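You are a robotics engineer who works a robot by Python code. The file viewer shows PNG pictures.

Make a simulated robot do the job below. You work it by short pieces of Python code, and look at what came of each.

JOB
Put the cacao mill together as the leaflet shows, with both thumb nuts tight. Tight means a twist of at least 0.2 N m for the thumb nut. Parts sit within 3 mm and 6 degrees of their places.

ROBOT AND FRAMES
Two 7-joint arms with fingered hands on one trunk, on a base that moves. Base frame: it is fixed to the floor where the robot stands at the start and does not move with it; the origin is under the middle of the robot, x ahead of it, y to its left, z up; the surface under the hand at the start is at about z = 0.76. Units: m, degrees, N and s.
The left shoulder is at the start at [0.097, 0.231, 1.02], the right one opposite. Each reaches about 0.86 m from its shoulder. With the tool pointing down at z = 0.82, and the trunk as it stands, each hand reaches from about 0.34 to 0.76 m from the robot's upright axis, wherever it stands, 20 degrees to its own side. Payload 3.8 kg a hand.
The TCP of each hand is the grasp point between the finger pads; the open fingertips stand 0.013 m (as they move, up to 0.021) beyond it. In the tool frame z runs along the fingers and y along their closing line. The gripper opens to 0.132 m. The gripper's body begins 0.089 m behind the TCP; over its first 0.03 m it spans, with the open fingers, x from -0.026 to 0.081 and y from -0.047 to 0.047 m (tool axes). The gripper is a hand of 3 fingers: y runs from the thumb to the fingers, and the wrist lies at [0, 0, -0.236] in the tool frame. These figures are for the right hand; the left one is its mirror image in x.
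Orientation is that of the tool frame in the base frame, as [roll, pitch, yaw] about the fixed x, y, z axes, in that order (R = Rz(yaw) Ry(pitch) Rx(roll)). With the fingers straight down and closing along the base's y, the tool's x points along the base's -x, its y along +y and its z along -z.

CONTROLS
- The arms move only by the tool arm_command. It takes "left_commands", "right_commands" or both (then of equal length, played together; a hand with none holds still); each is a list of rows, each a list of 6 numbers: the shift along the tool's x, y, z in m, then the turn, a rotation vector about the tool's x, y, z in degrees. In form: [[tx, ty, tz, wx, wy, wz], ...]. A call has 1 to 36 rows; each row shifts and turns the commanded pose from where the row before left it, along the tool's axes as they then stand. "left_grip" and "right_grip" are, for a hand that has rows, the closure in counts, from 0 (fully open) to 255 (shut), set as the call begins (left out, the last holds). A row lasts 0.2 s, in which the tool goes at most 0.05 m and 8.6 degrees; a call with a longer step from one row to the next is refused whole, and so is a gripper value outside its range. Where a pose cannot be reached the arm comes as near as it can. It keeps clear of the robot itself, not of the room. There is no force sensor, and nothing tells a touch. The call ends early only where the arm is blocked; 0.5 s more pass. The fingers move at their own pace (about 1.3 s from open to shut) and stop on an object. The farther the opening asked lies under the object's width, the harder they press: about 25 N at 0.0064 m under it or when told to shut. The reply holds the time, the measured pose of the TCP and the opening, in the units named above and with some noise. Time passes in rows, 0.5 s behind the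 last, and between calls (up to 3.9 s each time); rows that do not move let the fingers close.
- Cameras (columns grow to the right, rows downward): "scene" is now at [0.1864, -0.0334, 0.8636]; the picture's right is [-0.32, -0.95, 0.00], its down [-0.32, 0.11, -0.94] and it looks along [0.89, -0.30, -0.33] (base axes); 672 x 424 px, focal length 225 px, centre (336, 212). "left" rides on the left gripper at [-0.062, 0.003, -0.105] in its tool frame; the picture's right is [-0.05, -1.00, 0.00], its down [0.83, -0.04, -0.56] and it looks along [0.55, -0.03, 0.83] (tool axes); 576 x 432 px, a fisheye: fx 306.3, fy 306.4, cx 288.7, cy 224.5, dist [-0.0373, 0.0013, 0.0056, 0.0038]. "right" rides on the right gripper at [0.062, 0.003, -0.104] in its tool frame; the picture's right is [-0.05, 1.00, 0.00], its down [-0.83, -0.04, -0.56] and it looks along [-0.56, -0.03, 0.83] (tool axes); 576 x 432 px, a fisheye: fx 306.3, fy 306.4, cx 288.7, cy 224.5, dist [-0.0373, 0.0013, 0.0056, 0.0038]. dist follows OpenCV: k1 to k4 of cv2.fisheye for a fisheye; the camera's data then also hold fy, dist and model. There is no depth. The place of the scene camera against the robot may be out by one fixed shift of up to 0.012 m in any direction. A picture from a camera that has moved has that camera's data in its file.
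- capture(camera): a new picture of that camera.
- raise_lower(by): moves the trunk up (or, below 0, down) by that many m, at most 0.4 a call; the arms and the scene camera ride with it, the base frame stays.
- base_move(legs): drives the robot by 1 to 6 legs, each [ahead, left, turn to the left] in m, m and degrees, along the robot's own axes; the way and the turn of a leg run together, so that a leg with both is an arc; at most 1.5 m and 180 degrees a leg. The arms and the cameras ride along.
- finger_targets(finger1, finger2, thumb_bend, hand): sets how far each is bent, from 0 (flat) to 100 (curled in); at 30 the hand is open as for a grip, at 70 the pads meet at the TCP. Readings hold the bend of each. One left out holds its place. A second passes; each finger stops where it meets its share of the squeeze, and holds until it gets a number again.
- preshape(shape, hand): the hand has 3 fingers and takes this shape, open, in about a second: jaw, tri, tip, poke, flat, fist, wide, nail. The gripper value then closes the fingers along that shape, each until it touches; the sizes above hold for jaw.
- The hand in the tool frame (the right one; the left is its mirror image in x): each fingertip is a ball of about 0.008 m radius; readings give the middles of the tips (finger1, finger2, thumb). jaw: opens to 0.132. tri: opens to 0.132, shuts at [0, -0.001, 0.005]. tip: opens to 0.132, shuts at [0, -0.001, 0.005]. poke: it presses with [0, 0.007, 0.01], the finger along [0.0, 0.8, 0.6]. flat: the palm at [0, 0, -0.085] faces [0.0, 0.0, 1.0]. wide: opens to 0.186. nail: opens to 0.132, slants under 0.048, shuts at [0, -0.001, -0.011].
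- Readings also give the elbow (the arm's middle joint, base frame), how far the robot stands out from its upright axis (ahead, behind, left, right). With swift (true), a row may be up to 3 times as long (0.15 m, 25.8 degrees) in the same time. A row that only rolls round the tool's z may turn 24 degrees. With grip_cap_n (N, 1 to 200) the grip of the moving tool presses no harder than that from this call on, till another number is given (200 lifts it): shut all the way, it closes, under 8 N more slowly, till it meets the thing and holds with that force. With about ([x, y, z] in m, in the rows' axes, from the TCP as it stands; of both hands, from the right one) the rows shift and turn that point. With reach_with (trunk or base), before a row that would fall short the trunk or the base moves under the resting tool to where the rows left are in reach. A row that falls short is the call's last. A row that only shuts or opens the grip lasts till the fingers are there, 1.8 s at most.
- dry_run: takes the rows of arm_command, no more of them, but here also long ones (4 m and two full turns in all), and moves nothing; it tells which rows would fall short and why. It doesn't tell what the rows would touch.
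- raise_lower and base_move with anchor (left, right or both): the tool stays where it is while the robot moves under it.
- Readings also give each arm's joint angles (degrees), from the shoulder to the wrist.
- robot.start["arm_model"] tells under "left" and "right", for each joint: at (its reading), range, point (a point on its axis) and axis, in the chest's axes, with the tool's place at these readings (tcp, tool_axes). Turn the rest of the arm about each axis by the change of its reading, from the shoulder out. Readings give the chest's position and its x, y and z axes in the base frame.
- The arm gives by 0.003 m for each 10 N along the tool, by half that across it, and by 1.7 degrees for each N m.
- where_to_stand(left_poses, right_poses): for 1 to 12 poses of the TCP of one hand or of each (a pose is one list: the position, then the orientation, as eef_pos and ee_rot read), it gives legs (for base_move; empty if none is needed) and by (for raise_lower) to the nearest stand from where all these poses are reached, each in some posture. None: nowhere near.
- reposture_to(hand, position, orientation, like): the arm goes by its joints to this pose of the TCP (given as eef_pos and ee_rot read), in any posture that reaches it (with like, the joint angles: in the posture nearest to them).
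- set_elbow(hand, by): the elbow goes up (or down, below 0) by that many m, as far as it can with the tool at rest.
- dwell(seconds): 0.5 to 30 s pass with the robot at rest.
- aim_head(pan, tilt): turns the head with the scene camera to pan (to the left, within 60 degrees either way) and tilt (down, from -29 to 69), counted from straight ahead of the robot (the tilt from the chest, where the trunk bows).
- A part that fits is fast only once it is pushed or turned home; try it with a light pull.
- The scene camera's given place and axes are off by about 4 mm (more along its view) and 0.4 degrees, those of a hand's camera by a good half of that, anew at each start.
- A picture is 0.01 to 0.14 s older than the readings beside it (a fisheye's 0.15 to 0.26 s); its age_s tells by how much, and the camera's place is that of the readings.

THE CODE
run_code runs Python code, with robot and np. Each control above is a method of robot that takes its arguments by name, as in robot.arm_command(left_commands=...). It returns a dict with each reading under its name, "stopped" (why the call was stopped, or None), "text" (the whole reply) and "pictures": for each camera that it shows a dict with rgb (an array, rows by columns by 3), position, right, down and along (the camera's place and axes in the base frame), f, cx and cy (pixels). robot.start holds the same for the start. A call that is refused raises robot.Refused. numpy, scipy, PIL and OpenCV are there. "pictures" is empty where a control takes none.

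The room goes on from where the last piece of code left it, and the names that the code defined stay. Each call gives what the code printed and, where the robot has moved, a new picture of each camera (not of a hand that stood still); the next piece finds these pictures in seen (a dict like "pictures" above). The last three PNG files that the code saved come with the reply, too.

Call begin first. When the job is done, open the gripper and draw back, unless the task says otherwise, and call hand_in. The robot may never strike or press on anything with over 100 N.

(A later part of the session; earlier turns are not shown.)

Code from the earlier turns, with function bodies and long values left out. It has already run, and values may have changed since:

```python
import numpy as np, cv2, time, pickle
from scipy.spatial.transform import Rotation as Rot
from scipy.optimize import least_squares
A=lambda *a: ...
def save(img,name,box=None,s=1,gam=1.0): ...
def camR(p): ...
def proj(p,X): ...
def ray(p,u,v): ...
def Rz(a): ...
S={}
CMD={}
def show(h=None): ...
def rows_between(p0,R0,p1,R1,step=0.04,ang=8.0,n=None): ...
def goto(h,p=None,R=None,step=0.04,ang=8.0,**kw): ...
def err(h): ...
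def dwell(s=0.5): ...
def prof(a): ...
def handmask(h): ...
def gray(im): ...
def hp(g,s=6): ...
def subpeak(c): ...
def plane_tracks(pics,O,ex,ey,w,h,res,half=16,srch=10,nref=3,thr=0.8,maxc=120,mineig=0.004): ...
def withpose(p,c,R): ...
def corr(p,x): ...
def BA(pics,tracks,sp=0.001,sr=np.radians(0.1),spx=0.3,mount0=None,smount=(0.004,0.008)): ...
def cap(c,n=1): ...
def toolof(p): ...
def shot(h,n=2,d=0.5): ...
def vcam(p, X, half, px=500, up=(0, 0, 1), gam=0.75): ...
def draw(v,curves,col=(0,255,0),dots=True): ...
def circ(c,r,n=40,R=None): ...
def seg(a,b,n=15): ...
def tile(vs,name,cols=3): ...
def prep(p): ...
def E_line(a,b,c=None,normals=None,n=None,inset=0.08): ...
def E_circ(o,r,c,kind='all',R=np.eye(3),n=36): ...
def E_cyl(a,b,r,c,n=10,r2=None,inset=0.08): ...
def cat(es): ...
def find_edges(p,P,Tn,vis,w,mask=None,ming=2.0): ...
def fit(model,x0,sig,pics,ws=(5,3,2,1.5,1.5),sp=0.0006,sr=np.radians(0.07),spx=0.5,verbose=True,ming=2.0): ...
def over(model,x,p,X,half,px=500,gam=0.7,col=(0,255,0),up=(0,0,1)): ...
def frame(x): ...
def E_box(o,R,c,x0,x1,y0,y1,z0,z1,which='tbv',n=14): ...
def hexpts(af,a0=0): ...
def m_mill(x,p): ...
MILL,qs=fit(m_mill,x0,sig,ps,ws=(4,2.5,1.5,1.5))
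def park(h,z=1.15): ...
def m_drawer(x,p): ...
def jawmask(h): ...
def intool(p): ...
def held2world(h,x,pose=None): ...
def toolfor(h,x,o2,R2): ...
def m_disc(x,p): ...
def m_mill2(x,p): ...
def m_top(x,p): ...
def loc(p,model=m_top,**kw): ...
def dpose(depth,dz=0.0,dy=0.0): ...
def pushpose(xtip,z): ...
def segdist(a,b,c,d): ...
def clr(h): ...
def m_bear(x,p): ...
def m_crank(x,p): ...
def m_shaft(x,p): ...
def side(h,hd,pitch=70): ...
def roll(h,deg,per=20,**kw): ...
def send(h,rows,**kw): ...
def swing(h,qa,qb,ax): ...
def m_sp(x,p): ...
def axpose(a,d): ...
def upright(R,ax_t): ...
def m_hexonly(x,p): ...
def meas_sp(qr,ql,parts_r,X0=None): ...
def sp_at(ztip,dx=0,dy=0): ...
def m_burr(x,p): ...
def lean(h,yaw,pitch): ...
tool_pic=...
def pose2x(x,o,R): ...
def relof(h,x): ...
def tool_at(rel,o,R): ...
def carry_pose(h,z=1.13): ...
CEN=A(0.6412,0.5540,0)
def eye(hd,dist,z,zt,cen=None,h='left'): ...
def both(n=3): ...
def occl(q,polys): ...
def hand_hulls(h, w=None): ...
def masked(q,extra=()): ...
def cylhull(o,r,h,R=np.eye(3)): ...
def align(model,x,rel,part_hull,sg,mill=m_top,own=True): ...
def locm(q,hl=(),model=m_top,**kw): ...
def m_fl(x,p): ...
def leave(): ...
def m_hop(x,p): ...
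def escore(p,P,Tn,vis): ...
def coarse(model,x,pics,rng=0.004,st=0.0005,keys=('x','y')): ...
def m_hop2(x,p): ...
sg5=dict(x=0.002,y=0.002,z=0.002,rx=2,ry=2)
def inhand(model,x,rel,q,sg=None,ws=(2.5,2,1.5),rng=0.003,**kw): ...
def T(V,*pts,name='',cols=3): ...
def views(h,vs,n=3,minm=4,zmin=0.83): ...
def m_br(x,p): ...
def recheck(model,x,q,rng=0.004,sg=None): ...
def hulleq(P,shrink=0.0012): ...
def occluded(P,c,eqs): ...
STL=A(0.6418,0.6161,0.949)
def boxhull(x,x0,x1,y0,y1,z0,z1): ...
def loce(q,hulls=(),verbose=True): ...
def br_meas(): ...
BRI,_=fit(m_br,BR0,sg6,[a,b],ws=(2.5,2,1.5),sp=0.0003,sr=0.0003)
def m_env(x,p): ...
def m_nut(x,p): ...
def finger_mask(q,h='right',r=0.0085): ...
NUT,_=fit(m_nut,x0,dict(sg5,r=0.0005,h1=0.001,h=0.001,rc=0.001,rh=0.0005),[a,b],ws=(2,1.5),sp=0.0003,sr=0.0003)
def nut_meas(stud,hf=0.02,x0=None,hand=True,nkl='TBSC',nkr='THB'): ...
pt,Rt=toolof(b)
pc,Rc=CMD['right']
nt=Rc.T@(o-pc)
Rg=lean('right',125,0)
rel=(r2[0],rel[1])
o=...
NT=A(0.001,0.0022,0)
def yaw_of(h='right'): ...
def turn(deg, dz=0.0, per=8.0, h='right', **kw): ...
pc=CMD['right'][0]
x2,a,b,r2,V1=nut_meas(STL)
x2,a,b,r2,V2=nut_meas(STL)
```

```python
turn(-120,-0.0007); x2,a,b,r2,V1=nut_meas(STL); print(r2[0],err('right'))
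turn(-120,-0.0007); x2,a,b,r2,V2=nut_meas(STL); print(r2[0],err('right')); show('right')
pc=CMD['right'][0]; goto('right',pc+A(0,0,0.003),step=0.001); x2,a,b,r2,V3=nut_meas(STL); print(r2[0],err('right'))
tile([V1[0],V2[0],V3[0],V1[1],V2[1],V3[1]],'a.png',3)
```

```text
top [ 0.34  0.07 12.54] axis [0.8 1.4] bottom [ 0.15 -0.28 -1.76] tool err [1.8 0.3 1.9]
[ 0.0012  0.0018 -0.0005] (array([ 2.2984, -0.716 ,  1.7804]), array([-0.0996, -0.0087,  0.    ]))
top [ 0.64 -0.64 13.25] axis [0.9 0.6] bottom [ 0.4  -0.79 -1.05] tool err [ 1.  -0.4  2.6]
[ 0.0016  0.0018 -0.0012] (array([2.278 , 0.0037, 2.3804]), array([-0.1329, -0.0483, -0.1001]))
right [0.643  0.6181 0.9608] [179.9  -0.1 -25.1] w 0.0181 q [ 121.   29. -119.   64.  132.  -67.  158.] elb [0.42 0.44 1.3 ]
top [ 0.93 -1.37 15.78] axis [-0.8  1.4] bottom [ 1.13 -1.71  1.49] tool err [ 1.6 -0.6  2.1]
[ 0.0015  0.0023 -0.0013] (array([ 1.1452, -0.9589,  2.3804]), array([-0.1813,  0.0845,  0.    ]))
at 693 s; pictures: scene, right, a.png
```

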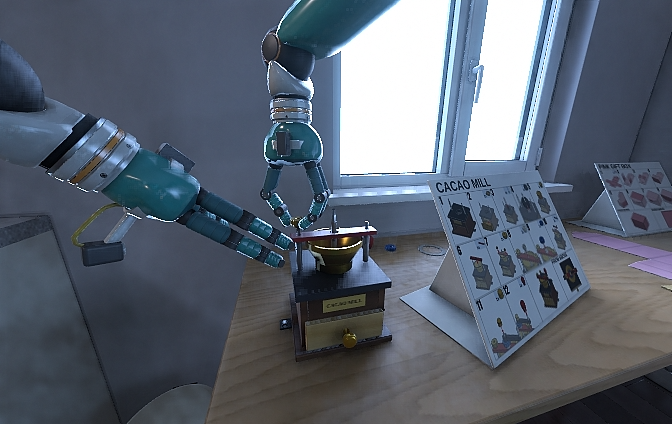

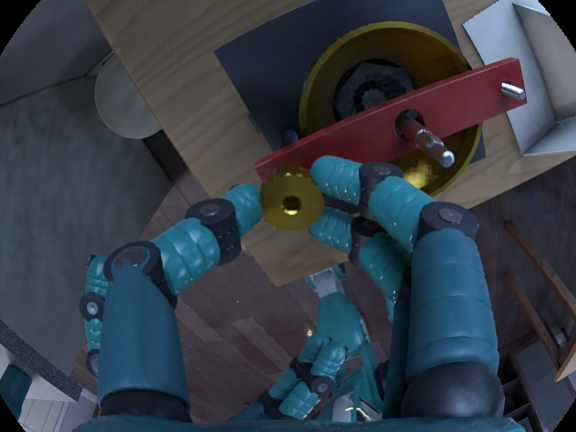

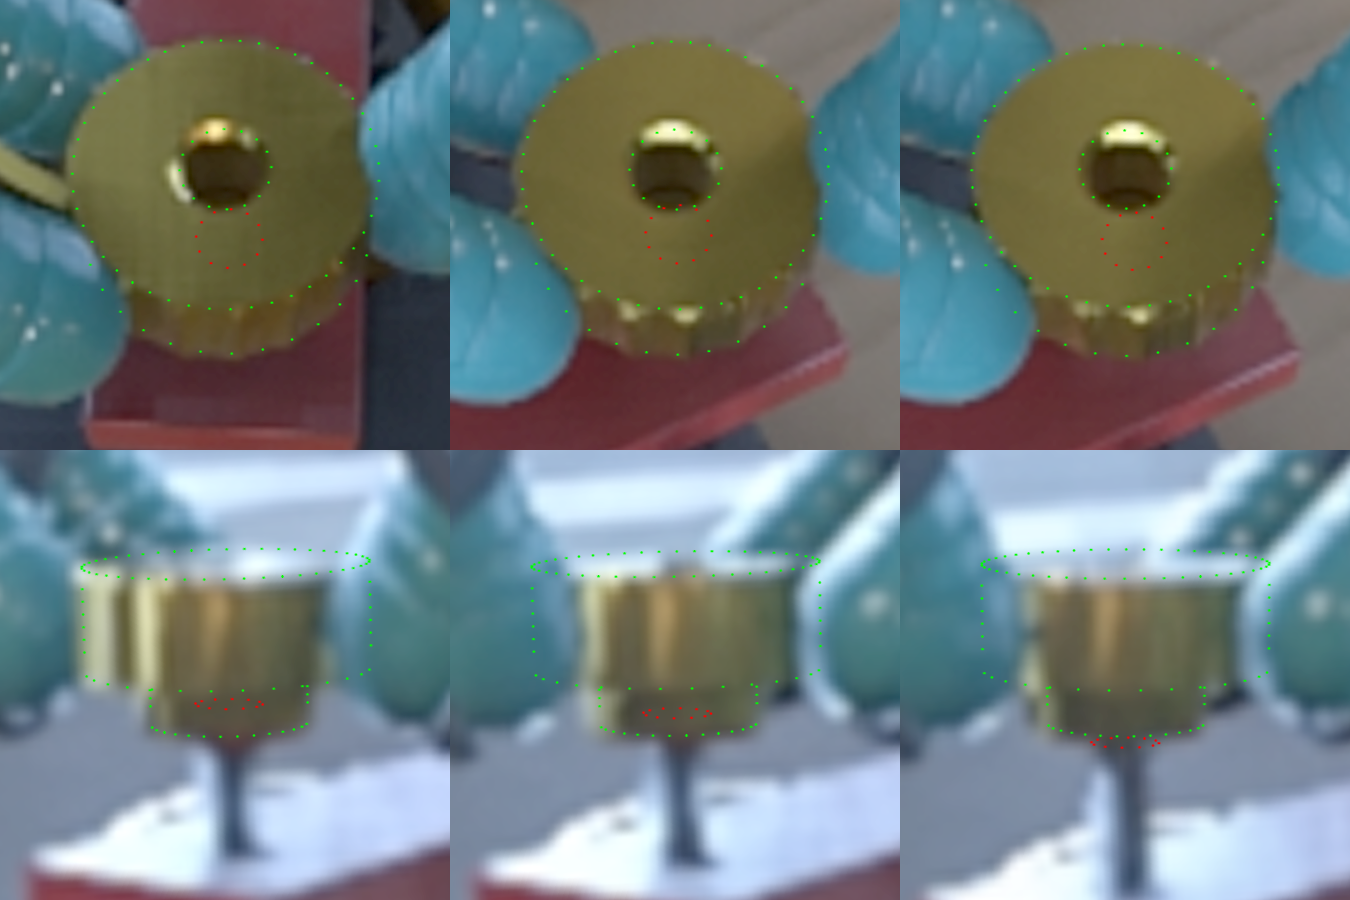

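```python
goto('right',CMD['right'][0]+A(0,0,0.002)); turn(330,0,per=8.5); show('right')
rel=(A(0.0012,0.0021,-0.0006),rel[1])
x2,a,b,r2,V2=nut_meas(STL)
for it in range(3):
    o,R=frame(x2); d=(STL-(o-R[:,2]*0.007))*A(1,1,0)
    if np.linalg.norm(d)<0.0004: break
    goto('right',CMD['right'][0]+d*0.8); x2,a,b,r2,V2=nut_meas(STL)
pc=CMD['right'][0]; z0=pc[2]-(x2['z']-STL[2]-0.0143); print('z0',z0); ims=[]
for dz in(0.0015,0.003,0.0045,0.006):
    goto('right',A(pc[0],pc[1],z0-dz),step=0.001); print(dz,end=' '); x2,a,b,r2,V2=nut_meas(STL); ims.append(V2[1])
    if (x2['z']-STL[2]-0.0143)+dz>0.0018: break
tile(ims,'a.png',4)
```

```text
right [0.6443 0.6161 0.9657] [180.    0.1 -54.9] w 0.0181 q [ 105.   32.  -86.   63.  102.  -84. -164.] elb [0.43 0.4  1.23]
top [ 0.91 -1.14 16.99] axis [ 0.1 -1. ] bottom [ 0.89 -0.9   2.7 ] tool err [ 1.8 -0.6  2.4]
top [ 0.39 -0.04 16.58] axis [ 1.  -2.8] bottom [0.13 0.66 2.29] tool err [ 1.9 -0.4  2.3]
z0 0.9611444377236184
0.0015 top [ 0.26 -0.06 13.78] axis [-0.5  0.2] bottom [ 0.38 -0.12 -0.51] tool err [ 1.7 -0.2  2.4]
0.003 top [ 0.53  0.19 12.5 ] axis [-0.7  0. ] bottom [ 0.7   0.19 -1.8 ] tool err [ 1.8 -0.2  2.9]
0.0045 top [ 0.31 -0.08 11.43] axis [-0.6  0.1] bottom [ 0.46 -0.1  -2.87] tool err [ 1.8 -0.3  3.2]
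0.006 top [ 0.36 -0.26  9.5 ] axis [-1.  -0.1] bottom [ 0.6  -0.24 -4.8 ] tool err [ 1.8 -0.3  2.8]
at 708 s; pictures: scene, right, a.png
```

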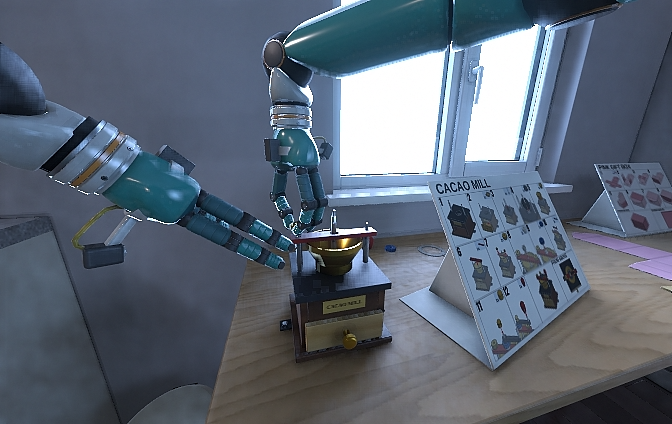

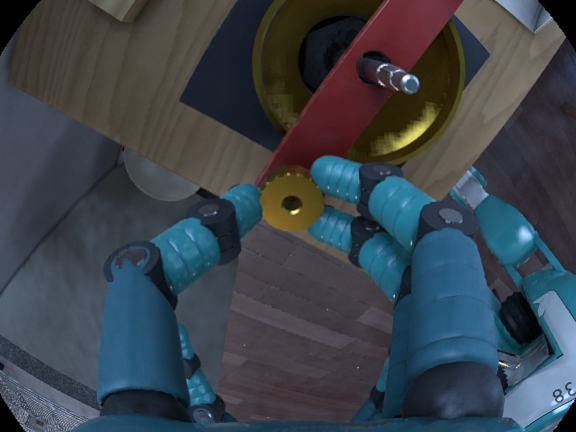

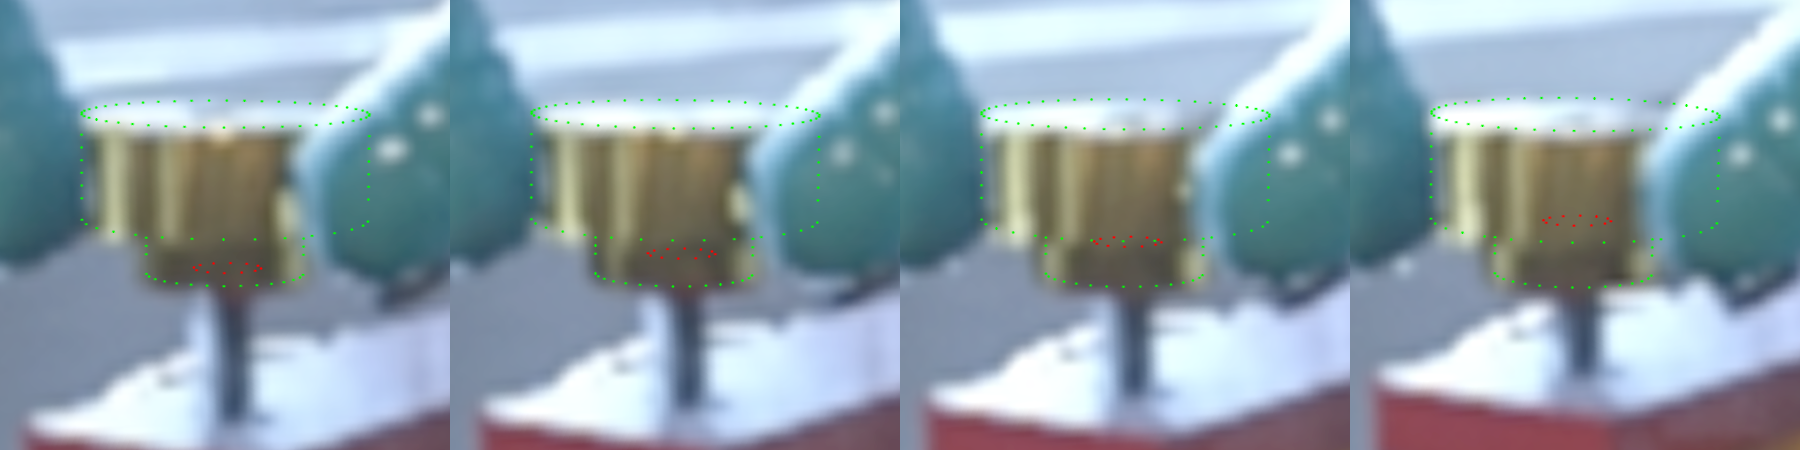

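```python
ims=[]
for dz in(0.0075,0.009,0.0105,0.012,0.0135):
    goto('right',A(pc[0],pc[1],z0-dz),step=0.001); print(dz,end=' '); x2,a,b,r2,V2=nut_meas(STL); ims.append(V2[1]); print('   ',r2[0],err('right')[0])
    if (x2['z']-STL[2]-0.0143)+dz>0.0028: break
tile(ims,'a.png',5)
```

```text
0.0075 top [ 0.05 -0.5   8.14] axis [-0.4  0.4] bottom [ 0.15 -0.6  -6.16] tool err [ 1.8 -0.4  3.1]
    [ 0.0015  0.0024 -0.0004] [1.731  0.247  2.6556]
0.009 top [-0.24 -0.32  6.71] axis [0.  0.5] bottom [-0.25 -0.44 -7.59] tool err [ 1.1 -0.2  2.6]
    [ 0.0017  0.0022 -0.0009] [ 0.199  -0.225   1.9556]
0.0105 top [ 0.   -0.25  5.97] axis [-1.1  1. ] bottom [ 0.28 -0.5  -8.32] tool err [ 1.2 -0.3  2.9]
    [ 0.0016  0.0019 -0.0014] [ 0.1054 -0.2604  3.0556]
0.012 top [0.28 0.19 5.7 ] axis [-1.8  0.8] bottom [ 0.73 -0.   -8.6 ] tool err [ 1.4 -0.3  4.4]
    [ 0.0013  0.0016 -0.0011] [ 2.1552 -0.8756  5.1556]
at 713 s; pictures: scene, right, a.png
```

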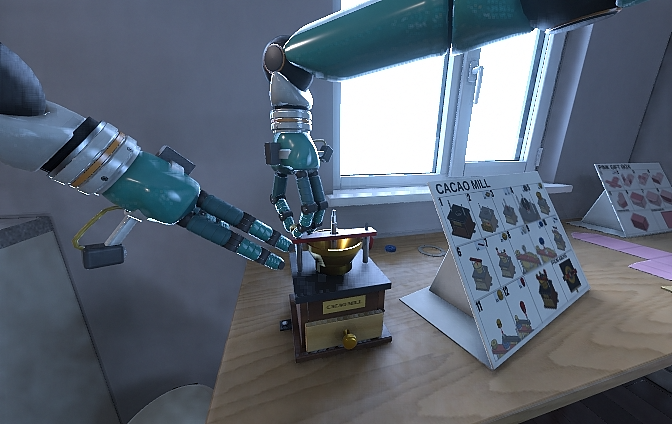

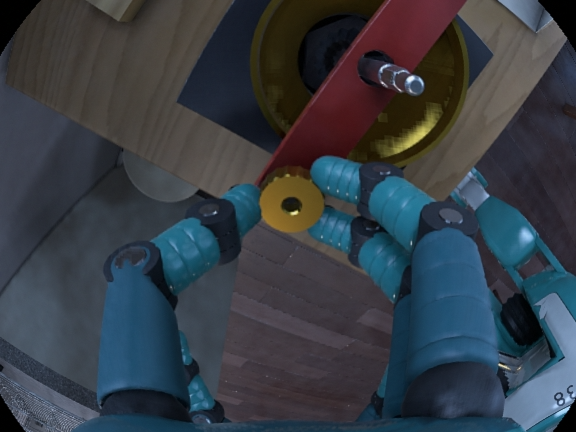

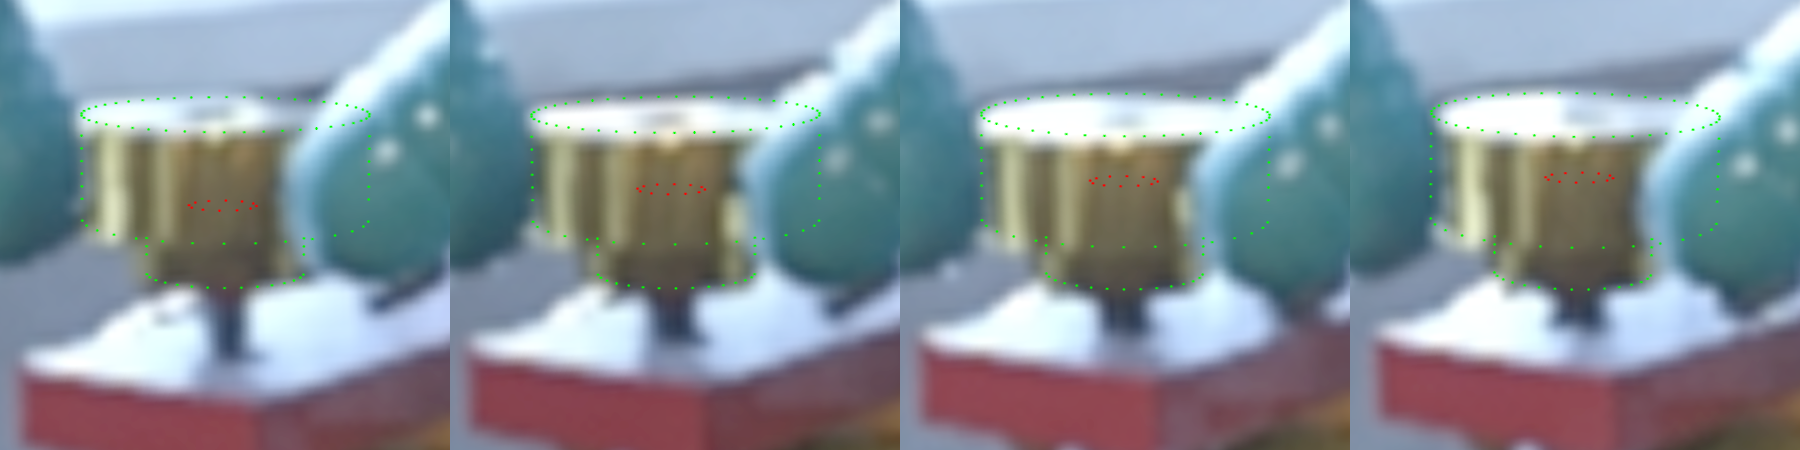

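```python
NT=A(0.0013,0.0021,0)
turn(-130,-0.0002); x2,a,b,r2,V1=nut_meas(STL); print(r2[0],err('right'))
turn(-130,-0.0005); x2,a,b,r2,V2=nut_meas(STL); print(r2[0],err('right'),yaw_of())
tile(V1+V2,'a.png',4)
```

```text
top [-0.28 -0.54  5.17] axis [-0.2  1.1] bottom [-0.23 -0.81 -9.13] tool err [ 1.6 -0.7  3.3]
[ 0.0017  0.002  -0.0019] (array([ 1.9806, -0.2633,  3.8556]), array([-0.0181, -0.1992, -0.4   ]))
top [-0.45 -0.24  5.03] axis [ 0.5 -0.7] bottom [-0.58 -0.06 -9.26] tool err [ 1.9 -0.3  5.1]
[ 0.0006  0.0017 -0.0005] (array([ 1.7818, -1.1241,  4.0556]), array([ 0.1409, -0.1419, -0.4   ])) -135.0000000000001
at 721 s; pictures: scene, right, a.png
```

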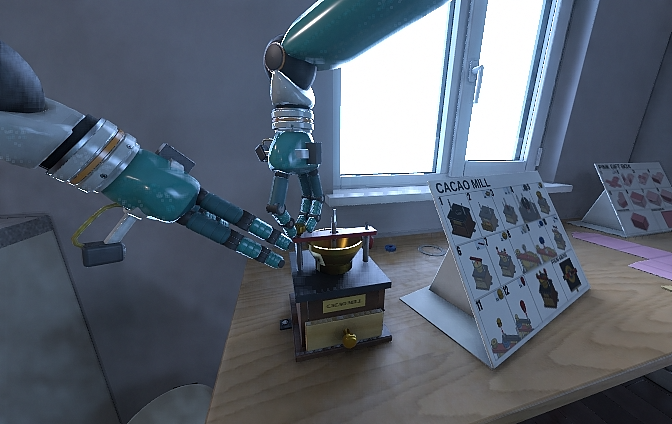

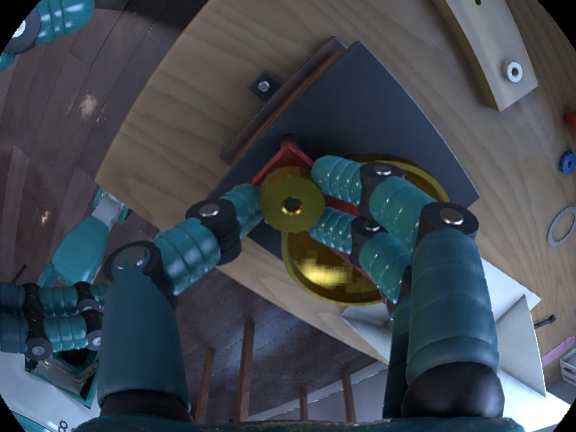

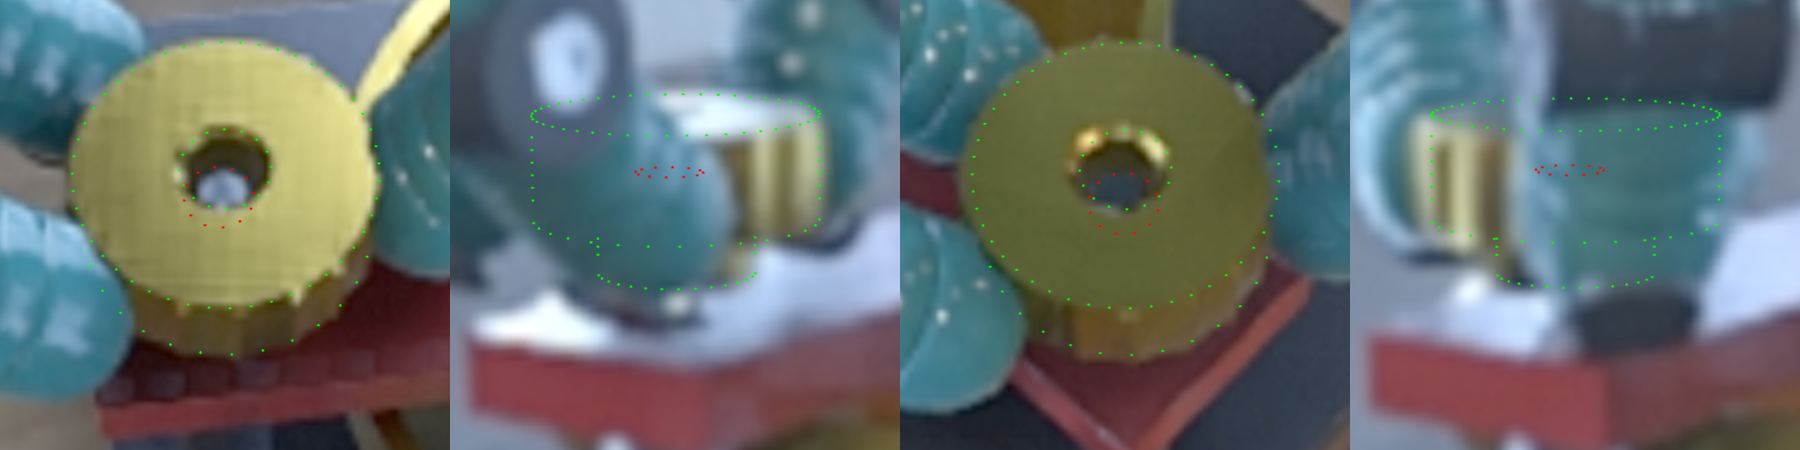

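```python
OPEN=192
def backturn(deg):
    send('right',[[0]*6]*3,grip=OPEN,grip_cap_n=12); goto('right',CMD['right'][0]+A(0,0,0.003)); turn(deg,0,per=8.5)
def nut_free(stud,ztop):
    x0=dict(NUT,x=stud[0],y=stud[1],z=ztop,rx=0,ry=0)
    qr,ql=both(); hl=[cylhull(A(stud[0],stud[1],ztop),0.0135,0.014)]; a=loce(ql,hl,False); b=loce(qr,hl,False)
    a['nk']='TBSC'; b['nk']='THB'; finger_mask(a); finger_mask(b)
    x2=coarse(m_nut,x0,[a,b],0.002,0.00025,('z',))
    x2,qs=fit(m_nut,x2,dict(x=0.0003,y=0.0003,z=0.002),[a,b],ws=(2,1.5),sp=0.0003,sr=0.0003,verbose=False)
    te=toolof(qs[1])[0]-CMD['right'][0]
    print('nut top %.2f mm over the bridge'%((x2['z']-BRI['z'])*1000),np.round((frame(x2)[0]-stud)[:2]*1000,1),'tool err',np.round(te*1000,1))
    return x2,te,[over(m_nut,x2,q,A(stud[0],stud[1],0.945),0.02,450,gam=0.65) for q in(b,a)]
backturn(260); x2,te,V=nut_free(STL,0.954); tile(V,'a.png')
```

```text
nut top 18.51 mm over the bridge [-0.2 -0. ] tool err [ 1.7 -1.3  3.7]
at 730 s; pictures: scene, right, a.png
```

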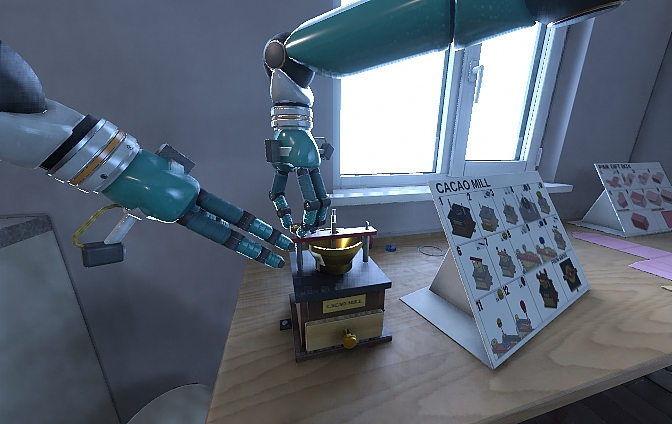

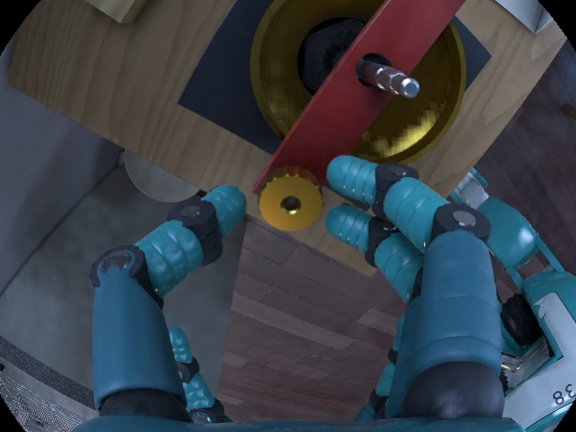

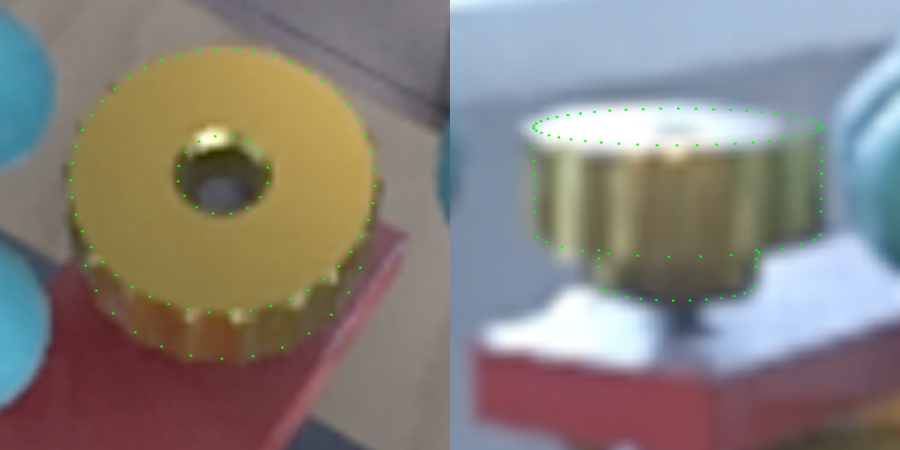

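```python
NT=A(0,0.002,0)
def yawerr(): return err('right')[1][2]
def stroke(stud,x2,te,deg,cap_n=12,pitch=0.001,up=0.0012):
    R=CMD['right'][1]; p=A(stud[0],stud[1],x2['z']+up)-R@NT-te
    goto('right',p,step=0.002)
    send('right',[[0]*6]*3,grip=255,grip_cap_n=cap_n); w=S['right_width']; e0=yawerr()
    turn(deg,deg/360*pitch); e1=yawerr(); w1=S['right_width']
    send('right',[[0]*6]*3,grip=OPEN,grip_cap_n=12); e2=yawerr()
    print('  width %.4f %.4f  yaw err gripped %.2f turned %.2f released %.2f'%(w,w1,e0,e1,e2))
    goto('right',CMD['right'][0]+A(0,0,0.003)); turn(-deg,0,per=8.5)
    return nut_free(stud,x2['z']+deg/360*pitch)
ims=[]
for k in range(4):
    x2,te,V=stroke(STL,x2,te,-260); ims.append(V[1])
    if x2['z']-BRI['z']<0.0151: break
tile(ims,'a.png',4)
```

```text
width 0.0192 0.0190  yaw err gripped -0.30 turned -0.10 released -0.10
nut top 17.73 mm over the bridge [-0.1  0.1] tool err [ 1.3 -1.2  3.6]
  width 0.0187 0.0183  yaw err gripped -0.10 turned -0.10 released -0.10
nut top 17.05 mm over the bridge [-0.1  0. ] tool err [ 1.2 -1.9  3.8]
  width 0.0182 0.0168  yaw err gripped -0.10 turned 0.10 released 0.20
nut top 16.42 mm over the bridge [-0.1 -0. ] tool err [ 0.6 -2.6  5.5]
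  width 0.0181 0.0181  yaw err gripped 0.00 turned 0.10 released -0.00
nut top 15.61 mm over the bridge [-0.1  0.1] tool err [ 0.3 -3.3  6.1]
at 807 s; pictures: scene, a.png
```

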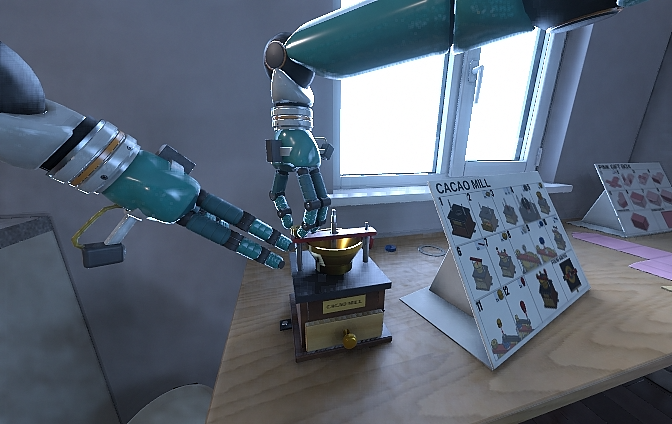

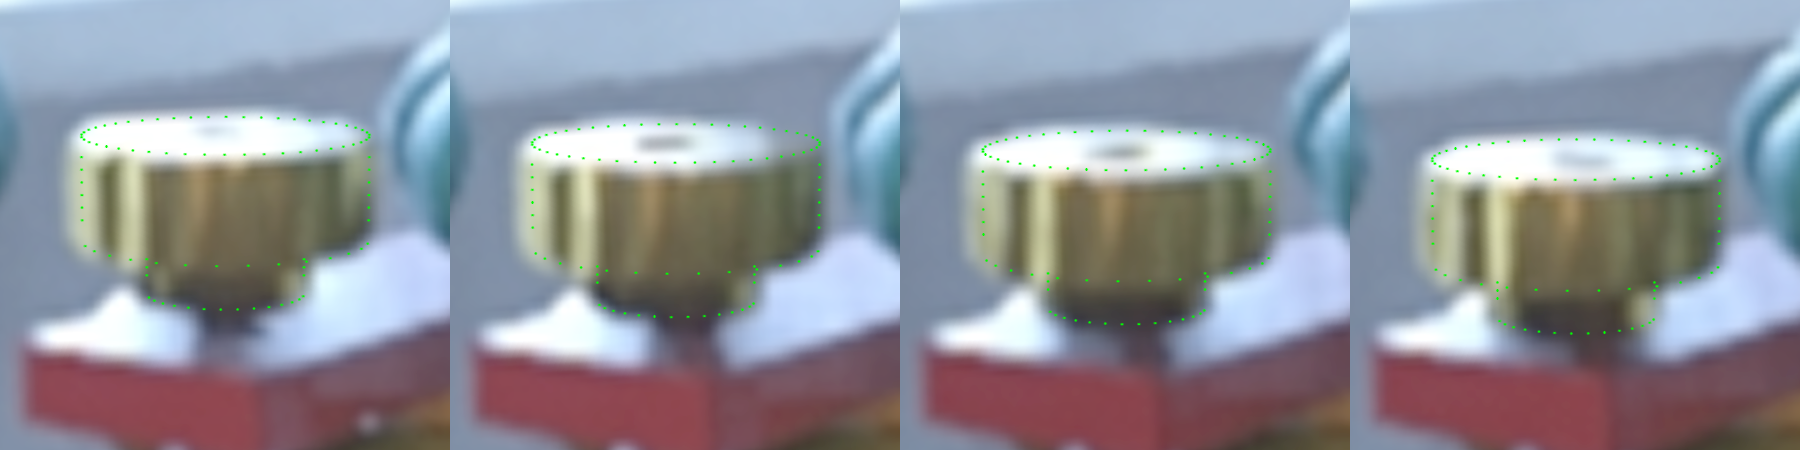

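```python
def resync(te): CMD['right']=(CMD['right'][0]+te,CMD['right'][1])
resync(te); te=te*0
x2,te,V=stroke(STL,x2,te,-260); resync(te); te=te*0
def vyaw(stud,n=2):
    q=shot('right',n); q=masked(q); q['occl']=[hulleq(cylhull(A(stud[0],stud[1],0.951),0.0135,0.015),-0.001)]; m_env(MILL,q)
    q2=fit(m_env,MILL,{},[q],ws=(3,2,1.5),sr=np.radians(0.15),verbose=False)[1][0]
    return np.degrees(Rot.from_matrix(toolof(q2)[1]@CMD['right'][1].T).as_rotvec())[2],q
def gripnut(stud,x2,te,cap_n,up=0.0012):
    R=CMD['right'][1]; goto('right',A(stud[0],stud[1],x2['z']+up)-R@NT-te,step=0.002)
    send('right',[[0]*6]*3,grip=255,grip_cap_n=cap_n)
def nutview(q,px=250): return vcam(tool_pic(q),CMD['right'][0]+CMD['right'][1]@NT-A(0,0,0.004),0.02,px,gam=0.6)
gripnut(STL,x2,te,12); y,q=vyaw(STL); print('start',round(y,2),round(yawerr(),2)); ims=[nutview(q)]
for k in range(7):
    turn(-37,-0.0001); y,q=vyaw(STL); print(round(yaw_of()),'vision %.2f reading %.2f'%(y,yawerr()),S['right_width']); ims.append(nutview(q))
    if y>0.4: break
tile(ims,'a.png',4)
```

```text
width 0.0176 0.0176  yaw err gripped 0.10 turned 0.50 released 0.30
nut top 15.25 mm over the bridge [0.1 0. ] tool err [ 0.5 -0.3  0.9]
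start 0.2 0.1
88 vision 0.06 reading 0.10 0.0179
51 vision 0.23 reading 0.10 0.0172
14 vision 0.56 reading 0.30 0.0171
at 834 s; pictures: scene, right, a.png
```

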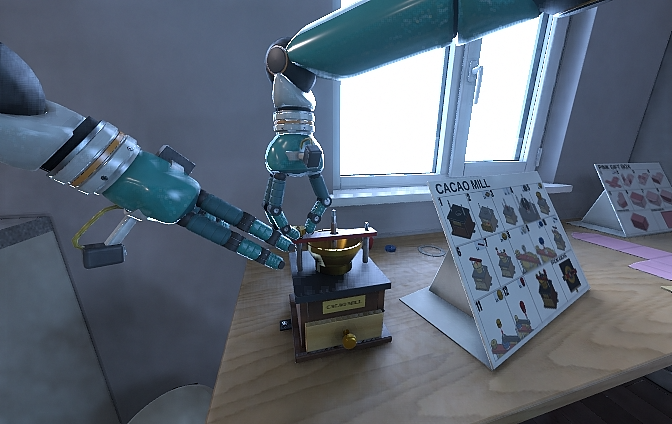

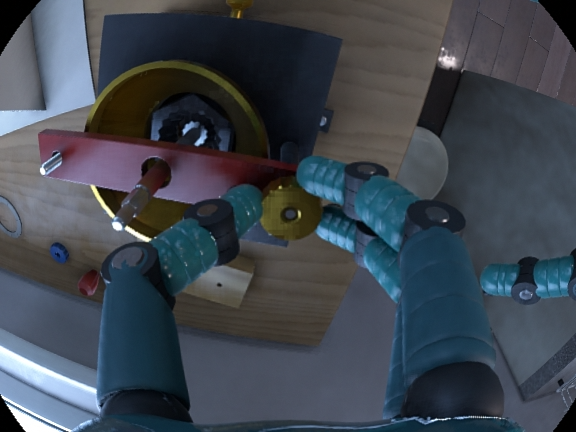

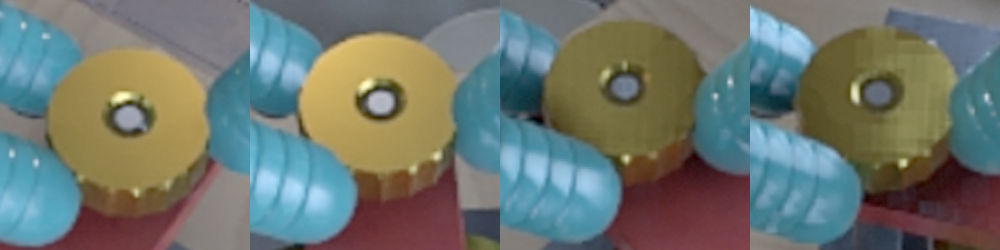

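```python
y1,q1=vyaw(STL,4); r1=yawerr(); e1=err('right'); print(S['right_fingertips'])
send('right',[[0]*6]*3,grip=185,grip_cap_n=12); y2,q2=vyaw(STL,4); r2_=yawerr(); e2=err('right')
print('loaded',y1,r1,e1,'\nfree',y2,r2_,e2)
goto('right',CMD['right'][0]+A(0,0,0.003)); turn(125-yaw_of(),0,per=8.5); x2,te,V=nut_free(STL,x2['z']); resync(te); te=te*0
ql=cap('left',5); V.append(vcam(ql,A(STL[0],STL[1],0.938),0.013,450,gam=0.6)); tile(V,'a.png')
```

```text
[[0.0116, 0.0123, 0.0056], [-0.0121, 0.019, 0.0055], [-0.0003, -0.0174, 0.0042]]
loaded 0.5618054844095919 0.3005226087689542 (array([-4.0287, -0.9671, -0.1715]), array([-0.2673,  0.242 ,  0.3005])) 
free 0.6159108244449152 0.3001741521520391 (array([-0.5529, -0.8296, -0.7715]), array([-0.2184,  0.0481,  0.3002]))
nut top 15.21 mm over the bridge [0. 0.] tool err [-0.7 -0.3 -0. ]
at 840 s; pictures: scene, right, a.png
```

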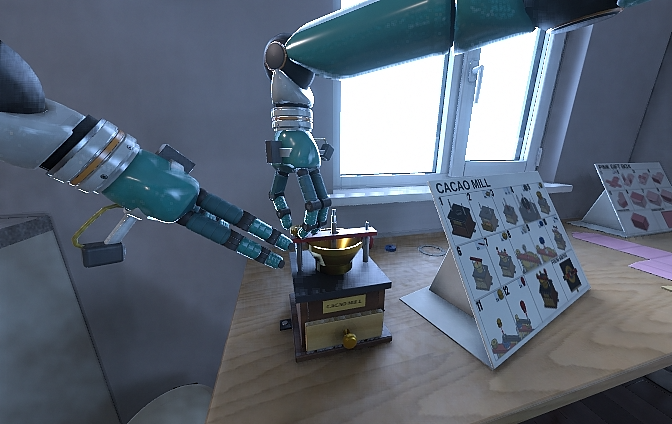

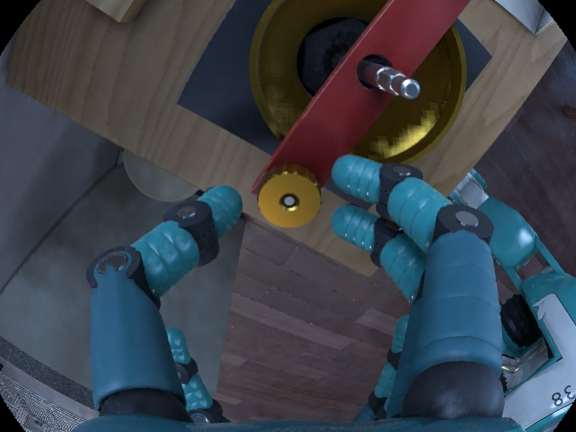

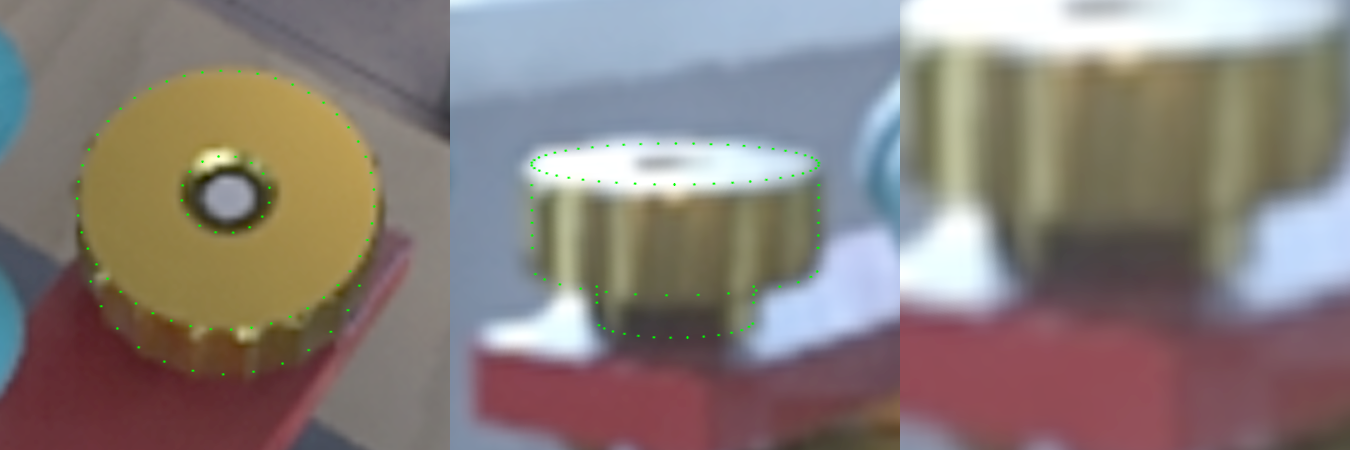

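```python
turn(-15,0); q0=masked(shot('right',4)); y0,_=vyaw(STL); print('free',round(y0,2),round(yawerr(),2))
gripnut(STL,x2,te,25,up=0.0005); y,q=vyaw(STL); print('gripped',round(y,2),round(yawerr(),2),S['right_width'],err('right')[0]); ims=[nutview(q,300)]
for k in range(5):
    turn(-6,0,per=3); r_=yawerr(); q=masked(cap('right',2)); q['occl']=[hulleq(cylhull(A(STL[0],STL[1],0.951),0.0135,0.015),-0.001)]; m_env(MILL,q)
    q2=fit(m_env,MILL,{},[q],ws=(3,2,1.5),sr=np.radians(0.15),verbose=False)[1][0]; y=np.degrees(Rot.from_matrix(toolof(q2)[1]@CMD['right'][1].T).as_rotvec())[2]
    print(round(yaw_of()),'vision %.2f reading %.2f'%(y,r_),S['right_width'],err('right')[0],[t[1] for t in S['right_fingertips']]); ims.append(nutview(q,300))
    if y-y0>0.75: break
y1,_=vyaw(STL); print('after a pause',round(y1,2),round(yawerr(),2))
send('right',[[0]*6]*3,grip=185,grip_cap_n=12); y2,q2=vyaw(STL); print('released',round(y2,2),round(yawerr(),2),err('right')[0])
tile(ims,'a.png',3)
```

```text
free 0.05 0.2
gripped 0.02 0.2 0.0192 [ 0.1509 -0.5229 -0.9349]
104 vision 0.54 reading 0.10 0.0189 [ 1.3932 -2.075  -0.2349] [0.0153, 0.018, -0.0163]
98 vision 0.60 reading 0.50 0.0188 [ 0.7567 -1.9881 -0.5349] [0.0145, 0.018, -0.0163]
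92 vision 0.89 reading 0.40 0.0184 [ 0.7531 -2.9499 -0.2349] [0.0147, 0.018, -0.0163]
after a pause 0.34 0.4
released -0.08 -0.0 [ 0.5721 -0.7734 -0.4349]
at 850 s; pictures: scene, right, a.png
```

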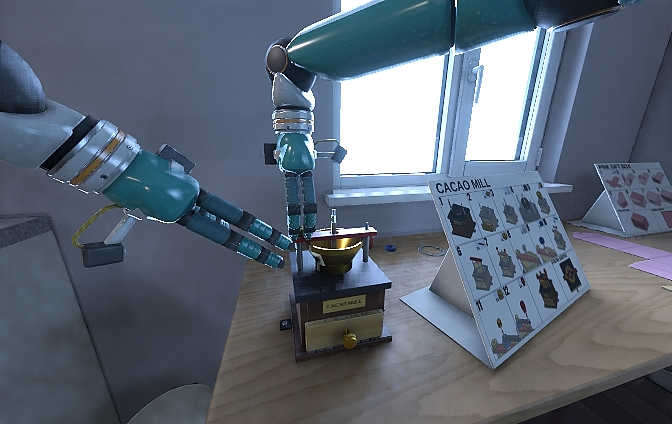

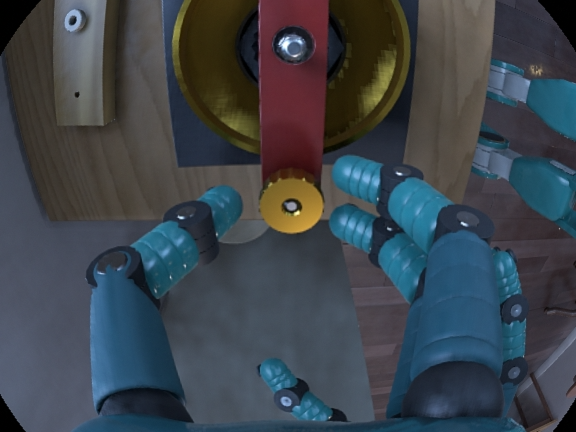

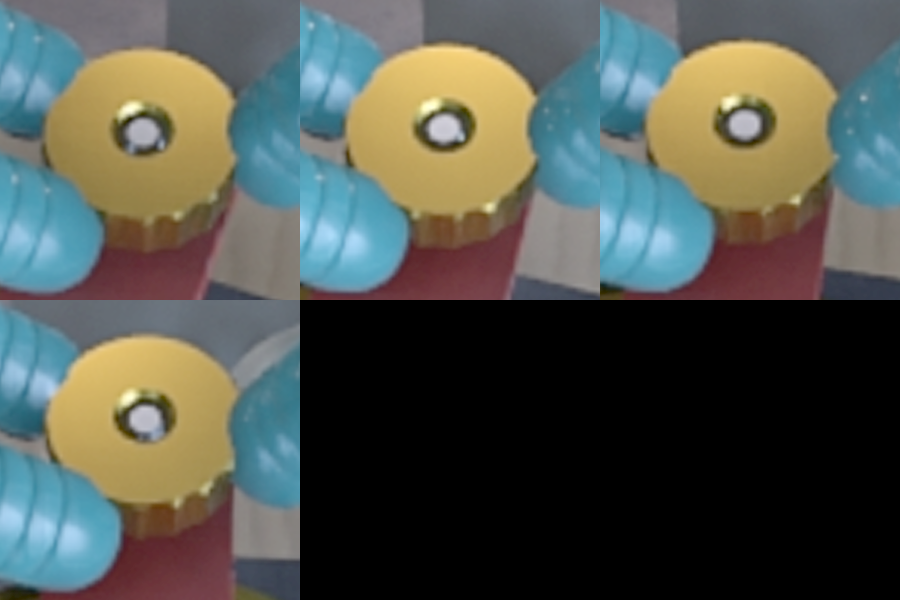

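```python
def relpose(qa,qb):
    # turn of the camera from picture a to picture b, from tracked background points
    ga,gb=[cv2.createCLAHE(2.0,(4,4)).apply(cv2.cvtColor(q['rgb'],cv2.COLOR_RGB2GRAY)) for q in(qa,qb)]
    m=qa['mask']&qb['mask']; m=m.copy(); cv2.circle(m,(290,203),60,0,-1); m=cv2.erode(m,np.ones((17,17),np.uint8))
    c=cv2.goodFeaturesToTrack(ga,400,0.01,7,mask=m,blockSize=7)
    d,ok,_=cv2.calcOpticalFlowPyrLK(ga,gb,c,None,winSize=(17,17),maxLevel=2,criteria=(3,50,0.001))
    X=[];U=[];o=qa['position']
    for (u,v),uv,k in zip(c[:,0],d[:,0],ok[:,0]):
        if not k: continue
        r=ray(qa,u,v)
        if r[2]>-0.15: continue
        hit=lambda z:o+r*(z-o[2])/r[2]
        P=hit(0.9354); h=hit(0.9265); t=hit(0.8717); tb=hit(0.761)
        if abs(P[0]-CEN[0])<0.015 and abs(P[1]-CEN[1])<0.079: pass
        elif 0.044<np.hypot(*(h-CEN)[:2])<0.053: P=h
        elif np.hypot(*(h-CEN)[:2])<=0.044: P=hit(0.8857)
        elif np.abs(t-CEN)[:2].max()<0.079: P=t
        elif 0.41<tb[0]<1.0 and tb[1]<0.757: P=tb
        else: P=hit(0.0)
        X.append(P);U.append(uv)
    X=np.array(X);U=np.array(U)
    f=lambda x:(proj(corr(qa,x),X)-U).ravel()
    s=least_squares(f,np.zeros(6),loss='cauchy',f_scale=0.25,x_scale=1e-3)
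    Rm=camR(qa); return np.degrees(Rm@s.x[3:]),Rm@s.x[:3]*1000,len(X),np.median(np.abs(f(s.x)))
def tighten(stud,deg,per):
    gripnut(stud,x2,te,25,up=0.0005); turn(deg,0,per=per); ra=yawerr(); qa=masked(cap('right',2)); ea=err('right')[0]; ft=[t[1] for t in S['right_fingertips']]
    dwell(0.5); qb=masked(cap('right',3)); rb=yawerr()
    send('right',[[0]*6]*3,grip=185,grip_cap_n=12); qc=masked(shot('right',3))
    print('readings',round(ra,2),round(rb,2),round(yawerr(),2),ea,ft)
    for q in(qa,qb):
        r,t,n,m=relpose(qc,q); print('  give %.2f deg = %.2f N m'%(r[2],r[2]/1.7),np.round(r[:2],2),np.round(t,1),n,round(m,2))
    return qc
goto('right',CMD['right'][0]+A(0,0,0.002)); turn(115-yaw_of(),0)
qc=tighten(STL,-32,8)
```

```text
readings 0.5 0.4 0.4 [-0.4825 -3.8568 -1.3349] [0.0139, 0.0174, -0.0157]
  give 0.96 deg = 0.57 N m [-0.06  0.03] [ 1.1 -3.3 -1. ] 133 0.54
  give 0.16 deg = 0.09 N m [-0.23  0.03] [ 0.5 -2.  -0.6] 133 0.42
at 858 s; pictures: scene, right
```

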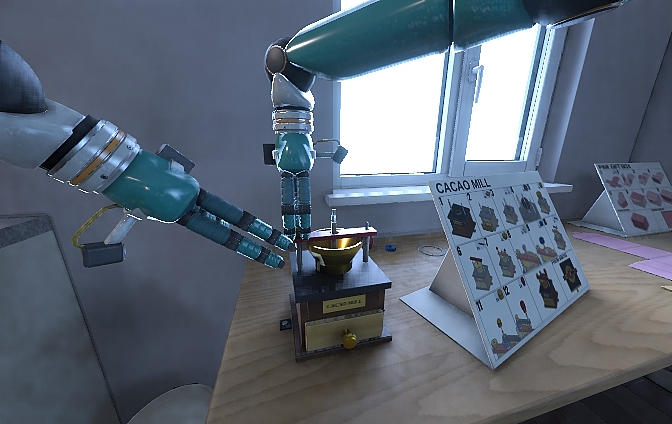

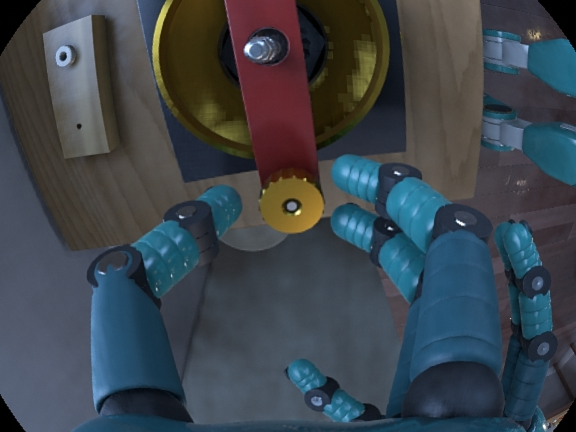

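```python
def series(stud,cap_n,deg=-24,per=3,y0=110,n=3):
    goto('right',CMD['right'][0]+A(0,0,0.002)); turn(y0-yaw_of(),0)
    R=CMD['right'][1]; goto('right',A(stud[0],stud[1],x2['z']+0.0005)-R@NT-te,step=0.002)
    if cap_n: send('right',[[0]*6]*4,grip=255,grip_cap_n=cap_n)
    else: send('right',[[0]*6]*4)
    turn(deg,0,per=per); out=[masked(cap('right')) for i in range(2)]; rd=[yawerr()]; q7=[S['right_joint angles'][6]]; e=err('right')[0]; w=S['right_width']
    for i in range(n-2): dwell(0.5); out.append(masked(cap('right'))); rd.append(yawerr()); q7.append(S['right_joint angles'][6])
    send('right',[[0]*6]*3,grip=185,grip_cap_n=12); out.append(masked(shot('right'))); rd.append(yawerr()); q7.append(S['right_joint angles'][6])
    print('cap',cap_n,'readings',np.round(rd,2),q7,np.round(e,1),w); return out
F=series(STL,0); G_=series(STL,25)
for nm,ss in(('open',F),('gripped',G_)):
    for q in ss:
        r,t,n,m=relpose(F[-1],q); print(nm,np.round(r,2),np.round(t,1),n,round(m,2),q['age_s'])
```

```text
cap 0 readings [0.4 0.4 0.4] [-125.3, -125.4, -125.4] [0.6 0.7 1.7] 0.0354
cap 25 readings [0.4 0.4 0.4] [-126.0, -126.0, -126.0] [ 0.5 -1.5 -0.5] 0.0184
open [-0.01  0.    0.39] [ 0.5 -0.1 -0. ] 130 0.18 0.21
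open [-0.01 -0.01  0.39] [ 0.5 -0.1 -0. ] 130 0.16 0.21
open [ 0.01 -0.01 -0.04] [ 0.  -0.   0.2] 129 0.11 0.189
open [-0. -0. -0.] [ 0. -0.  0.] 130 0.0 0.194
gripped [0.02 0.24 0.46] [ 0.6 -2.5 -0.9] 130 0.33 0.209
gripped [0.01 0.25 0.44] [ 0.6 -2.5 -0.8] 130 0.35 0.209
gripped [-0.06  0.28 -0.04] [ 0.2 -2.  -0.7] 130 0.34 0.188
gripped [ 0.13  0.18 -0.05] [ 0.5 -0.3  0.1] 130 0.16 0.207
at 873 s; pictures: scene, right
```

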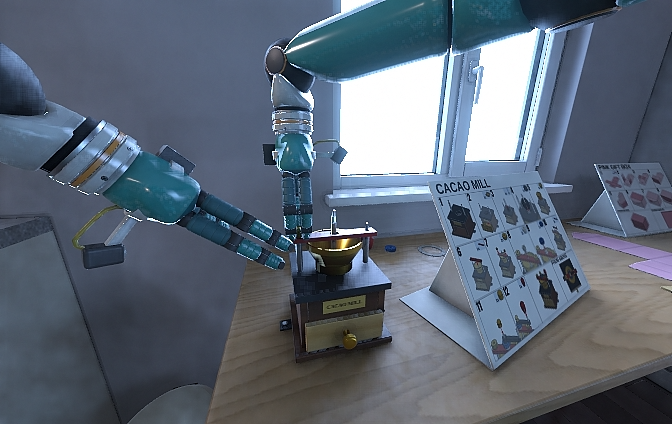

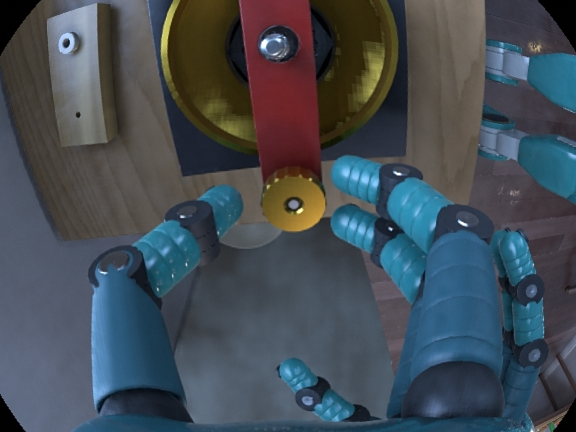

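```python
def unwrap(q,stud,ztop,r=0.0129,h=0.012,az0=-90,span=200,pxd=4):
    a=np.radians(az0+np.linspace(-span/2,span/2,span*pxd)); z=np.linspace(ztop+0.002,ztop-h,70)
    X=np.stack([stud[0]+r*np.cos(a)[None,:]+0*z[:,None],stud[1]+r*np.sin(a)[None,:]+0*z[:,None],z[:,None]+0*a[None,:]],-1)
    uv=proj(q,X).astype(np.float32); im=cv2.remap(q['rgb'],uv[...,0],uv[...,1],cv2.INTER_CUBIC)
    return (255*(im/255.)**0.55).astype(np.uint8)
def nutloc(q,stud,ztop):
    q=dict(q,nk='TH'); x0=dict(NUT,x=stud[0],y=stud[1],z=ztop,rx=0,ry=0); x=coarse(m_nut,x0,[q],0.003,0.0005)
    x,_=fit(m_nut,x,dict(x=0.002,y=0.002),[q],ws=(2,1.5),sp=0,verbose=False); return A(x['x'],x['y'],ztop)
ims=[unwrap(q,nutloc(q,STL,x2['z']),x2['z']) for q in(q0,q2,qc,F[-1],G_[0],G_[2],G_[-1])]
save(np.vstack(ims),'a.png',s=1.5)
goto('right',CMD['right'][0]+A(0,0,0.003)); turn(125-yaw_of(),0,per=8.5); x2,te,V=nut_free(STL,x2['z']); resync(te); te=te*0
```

```text
nut top 15.28 mm over the bridge [ 0.1 -0. ] tool err [0.6 0.3 0.1]
at 875 s; pictures: scene, right, a.png
```

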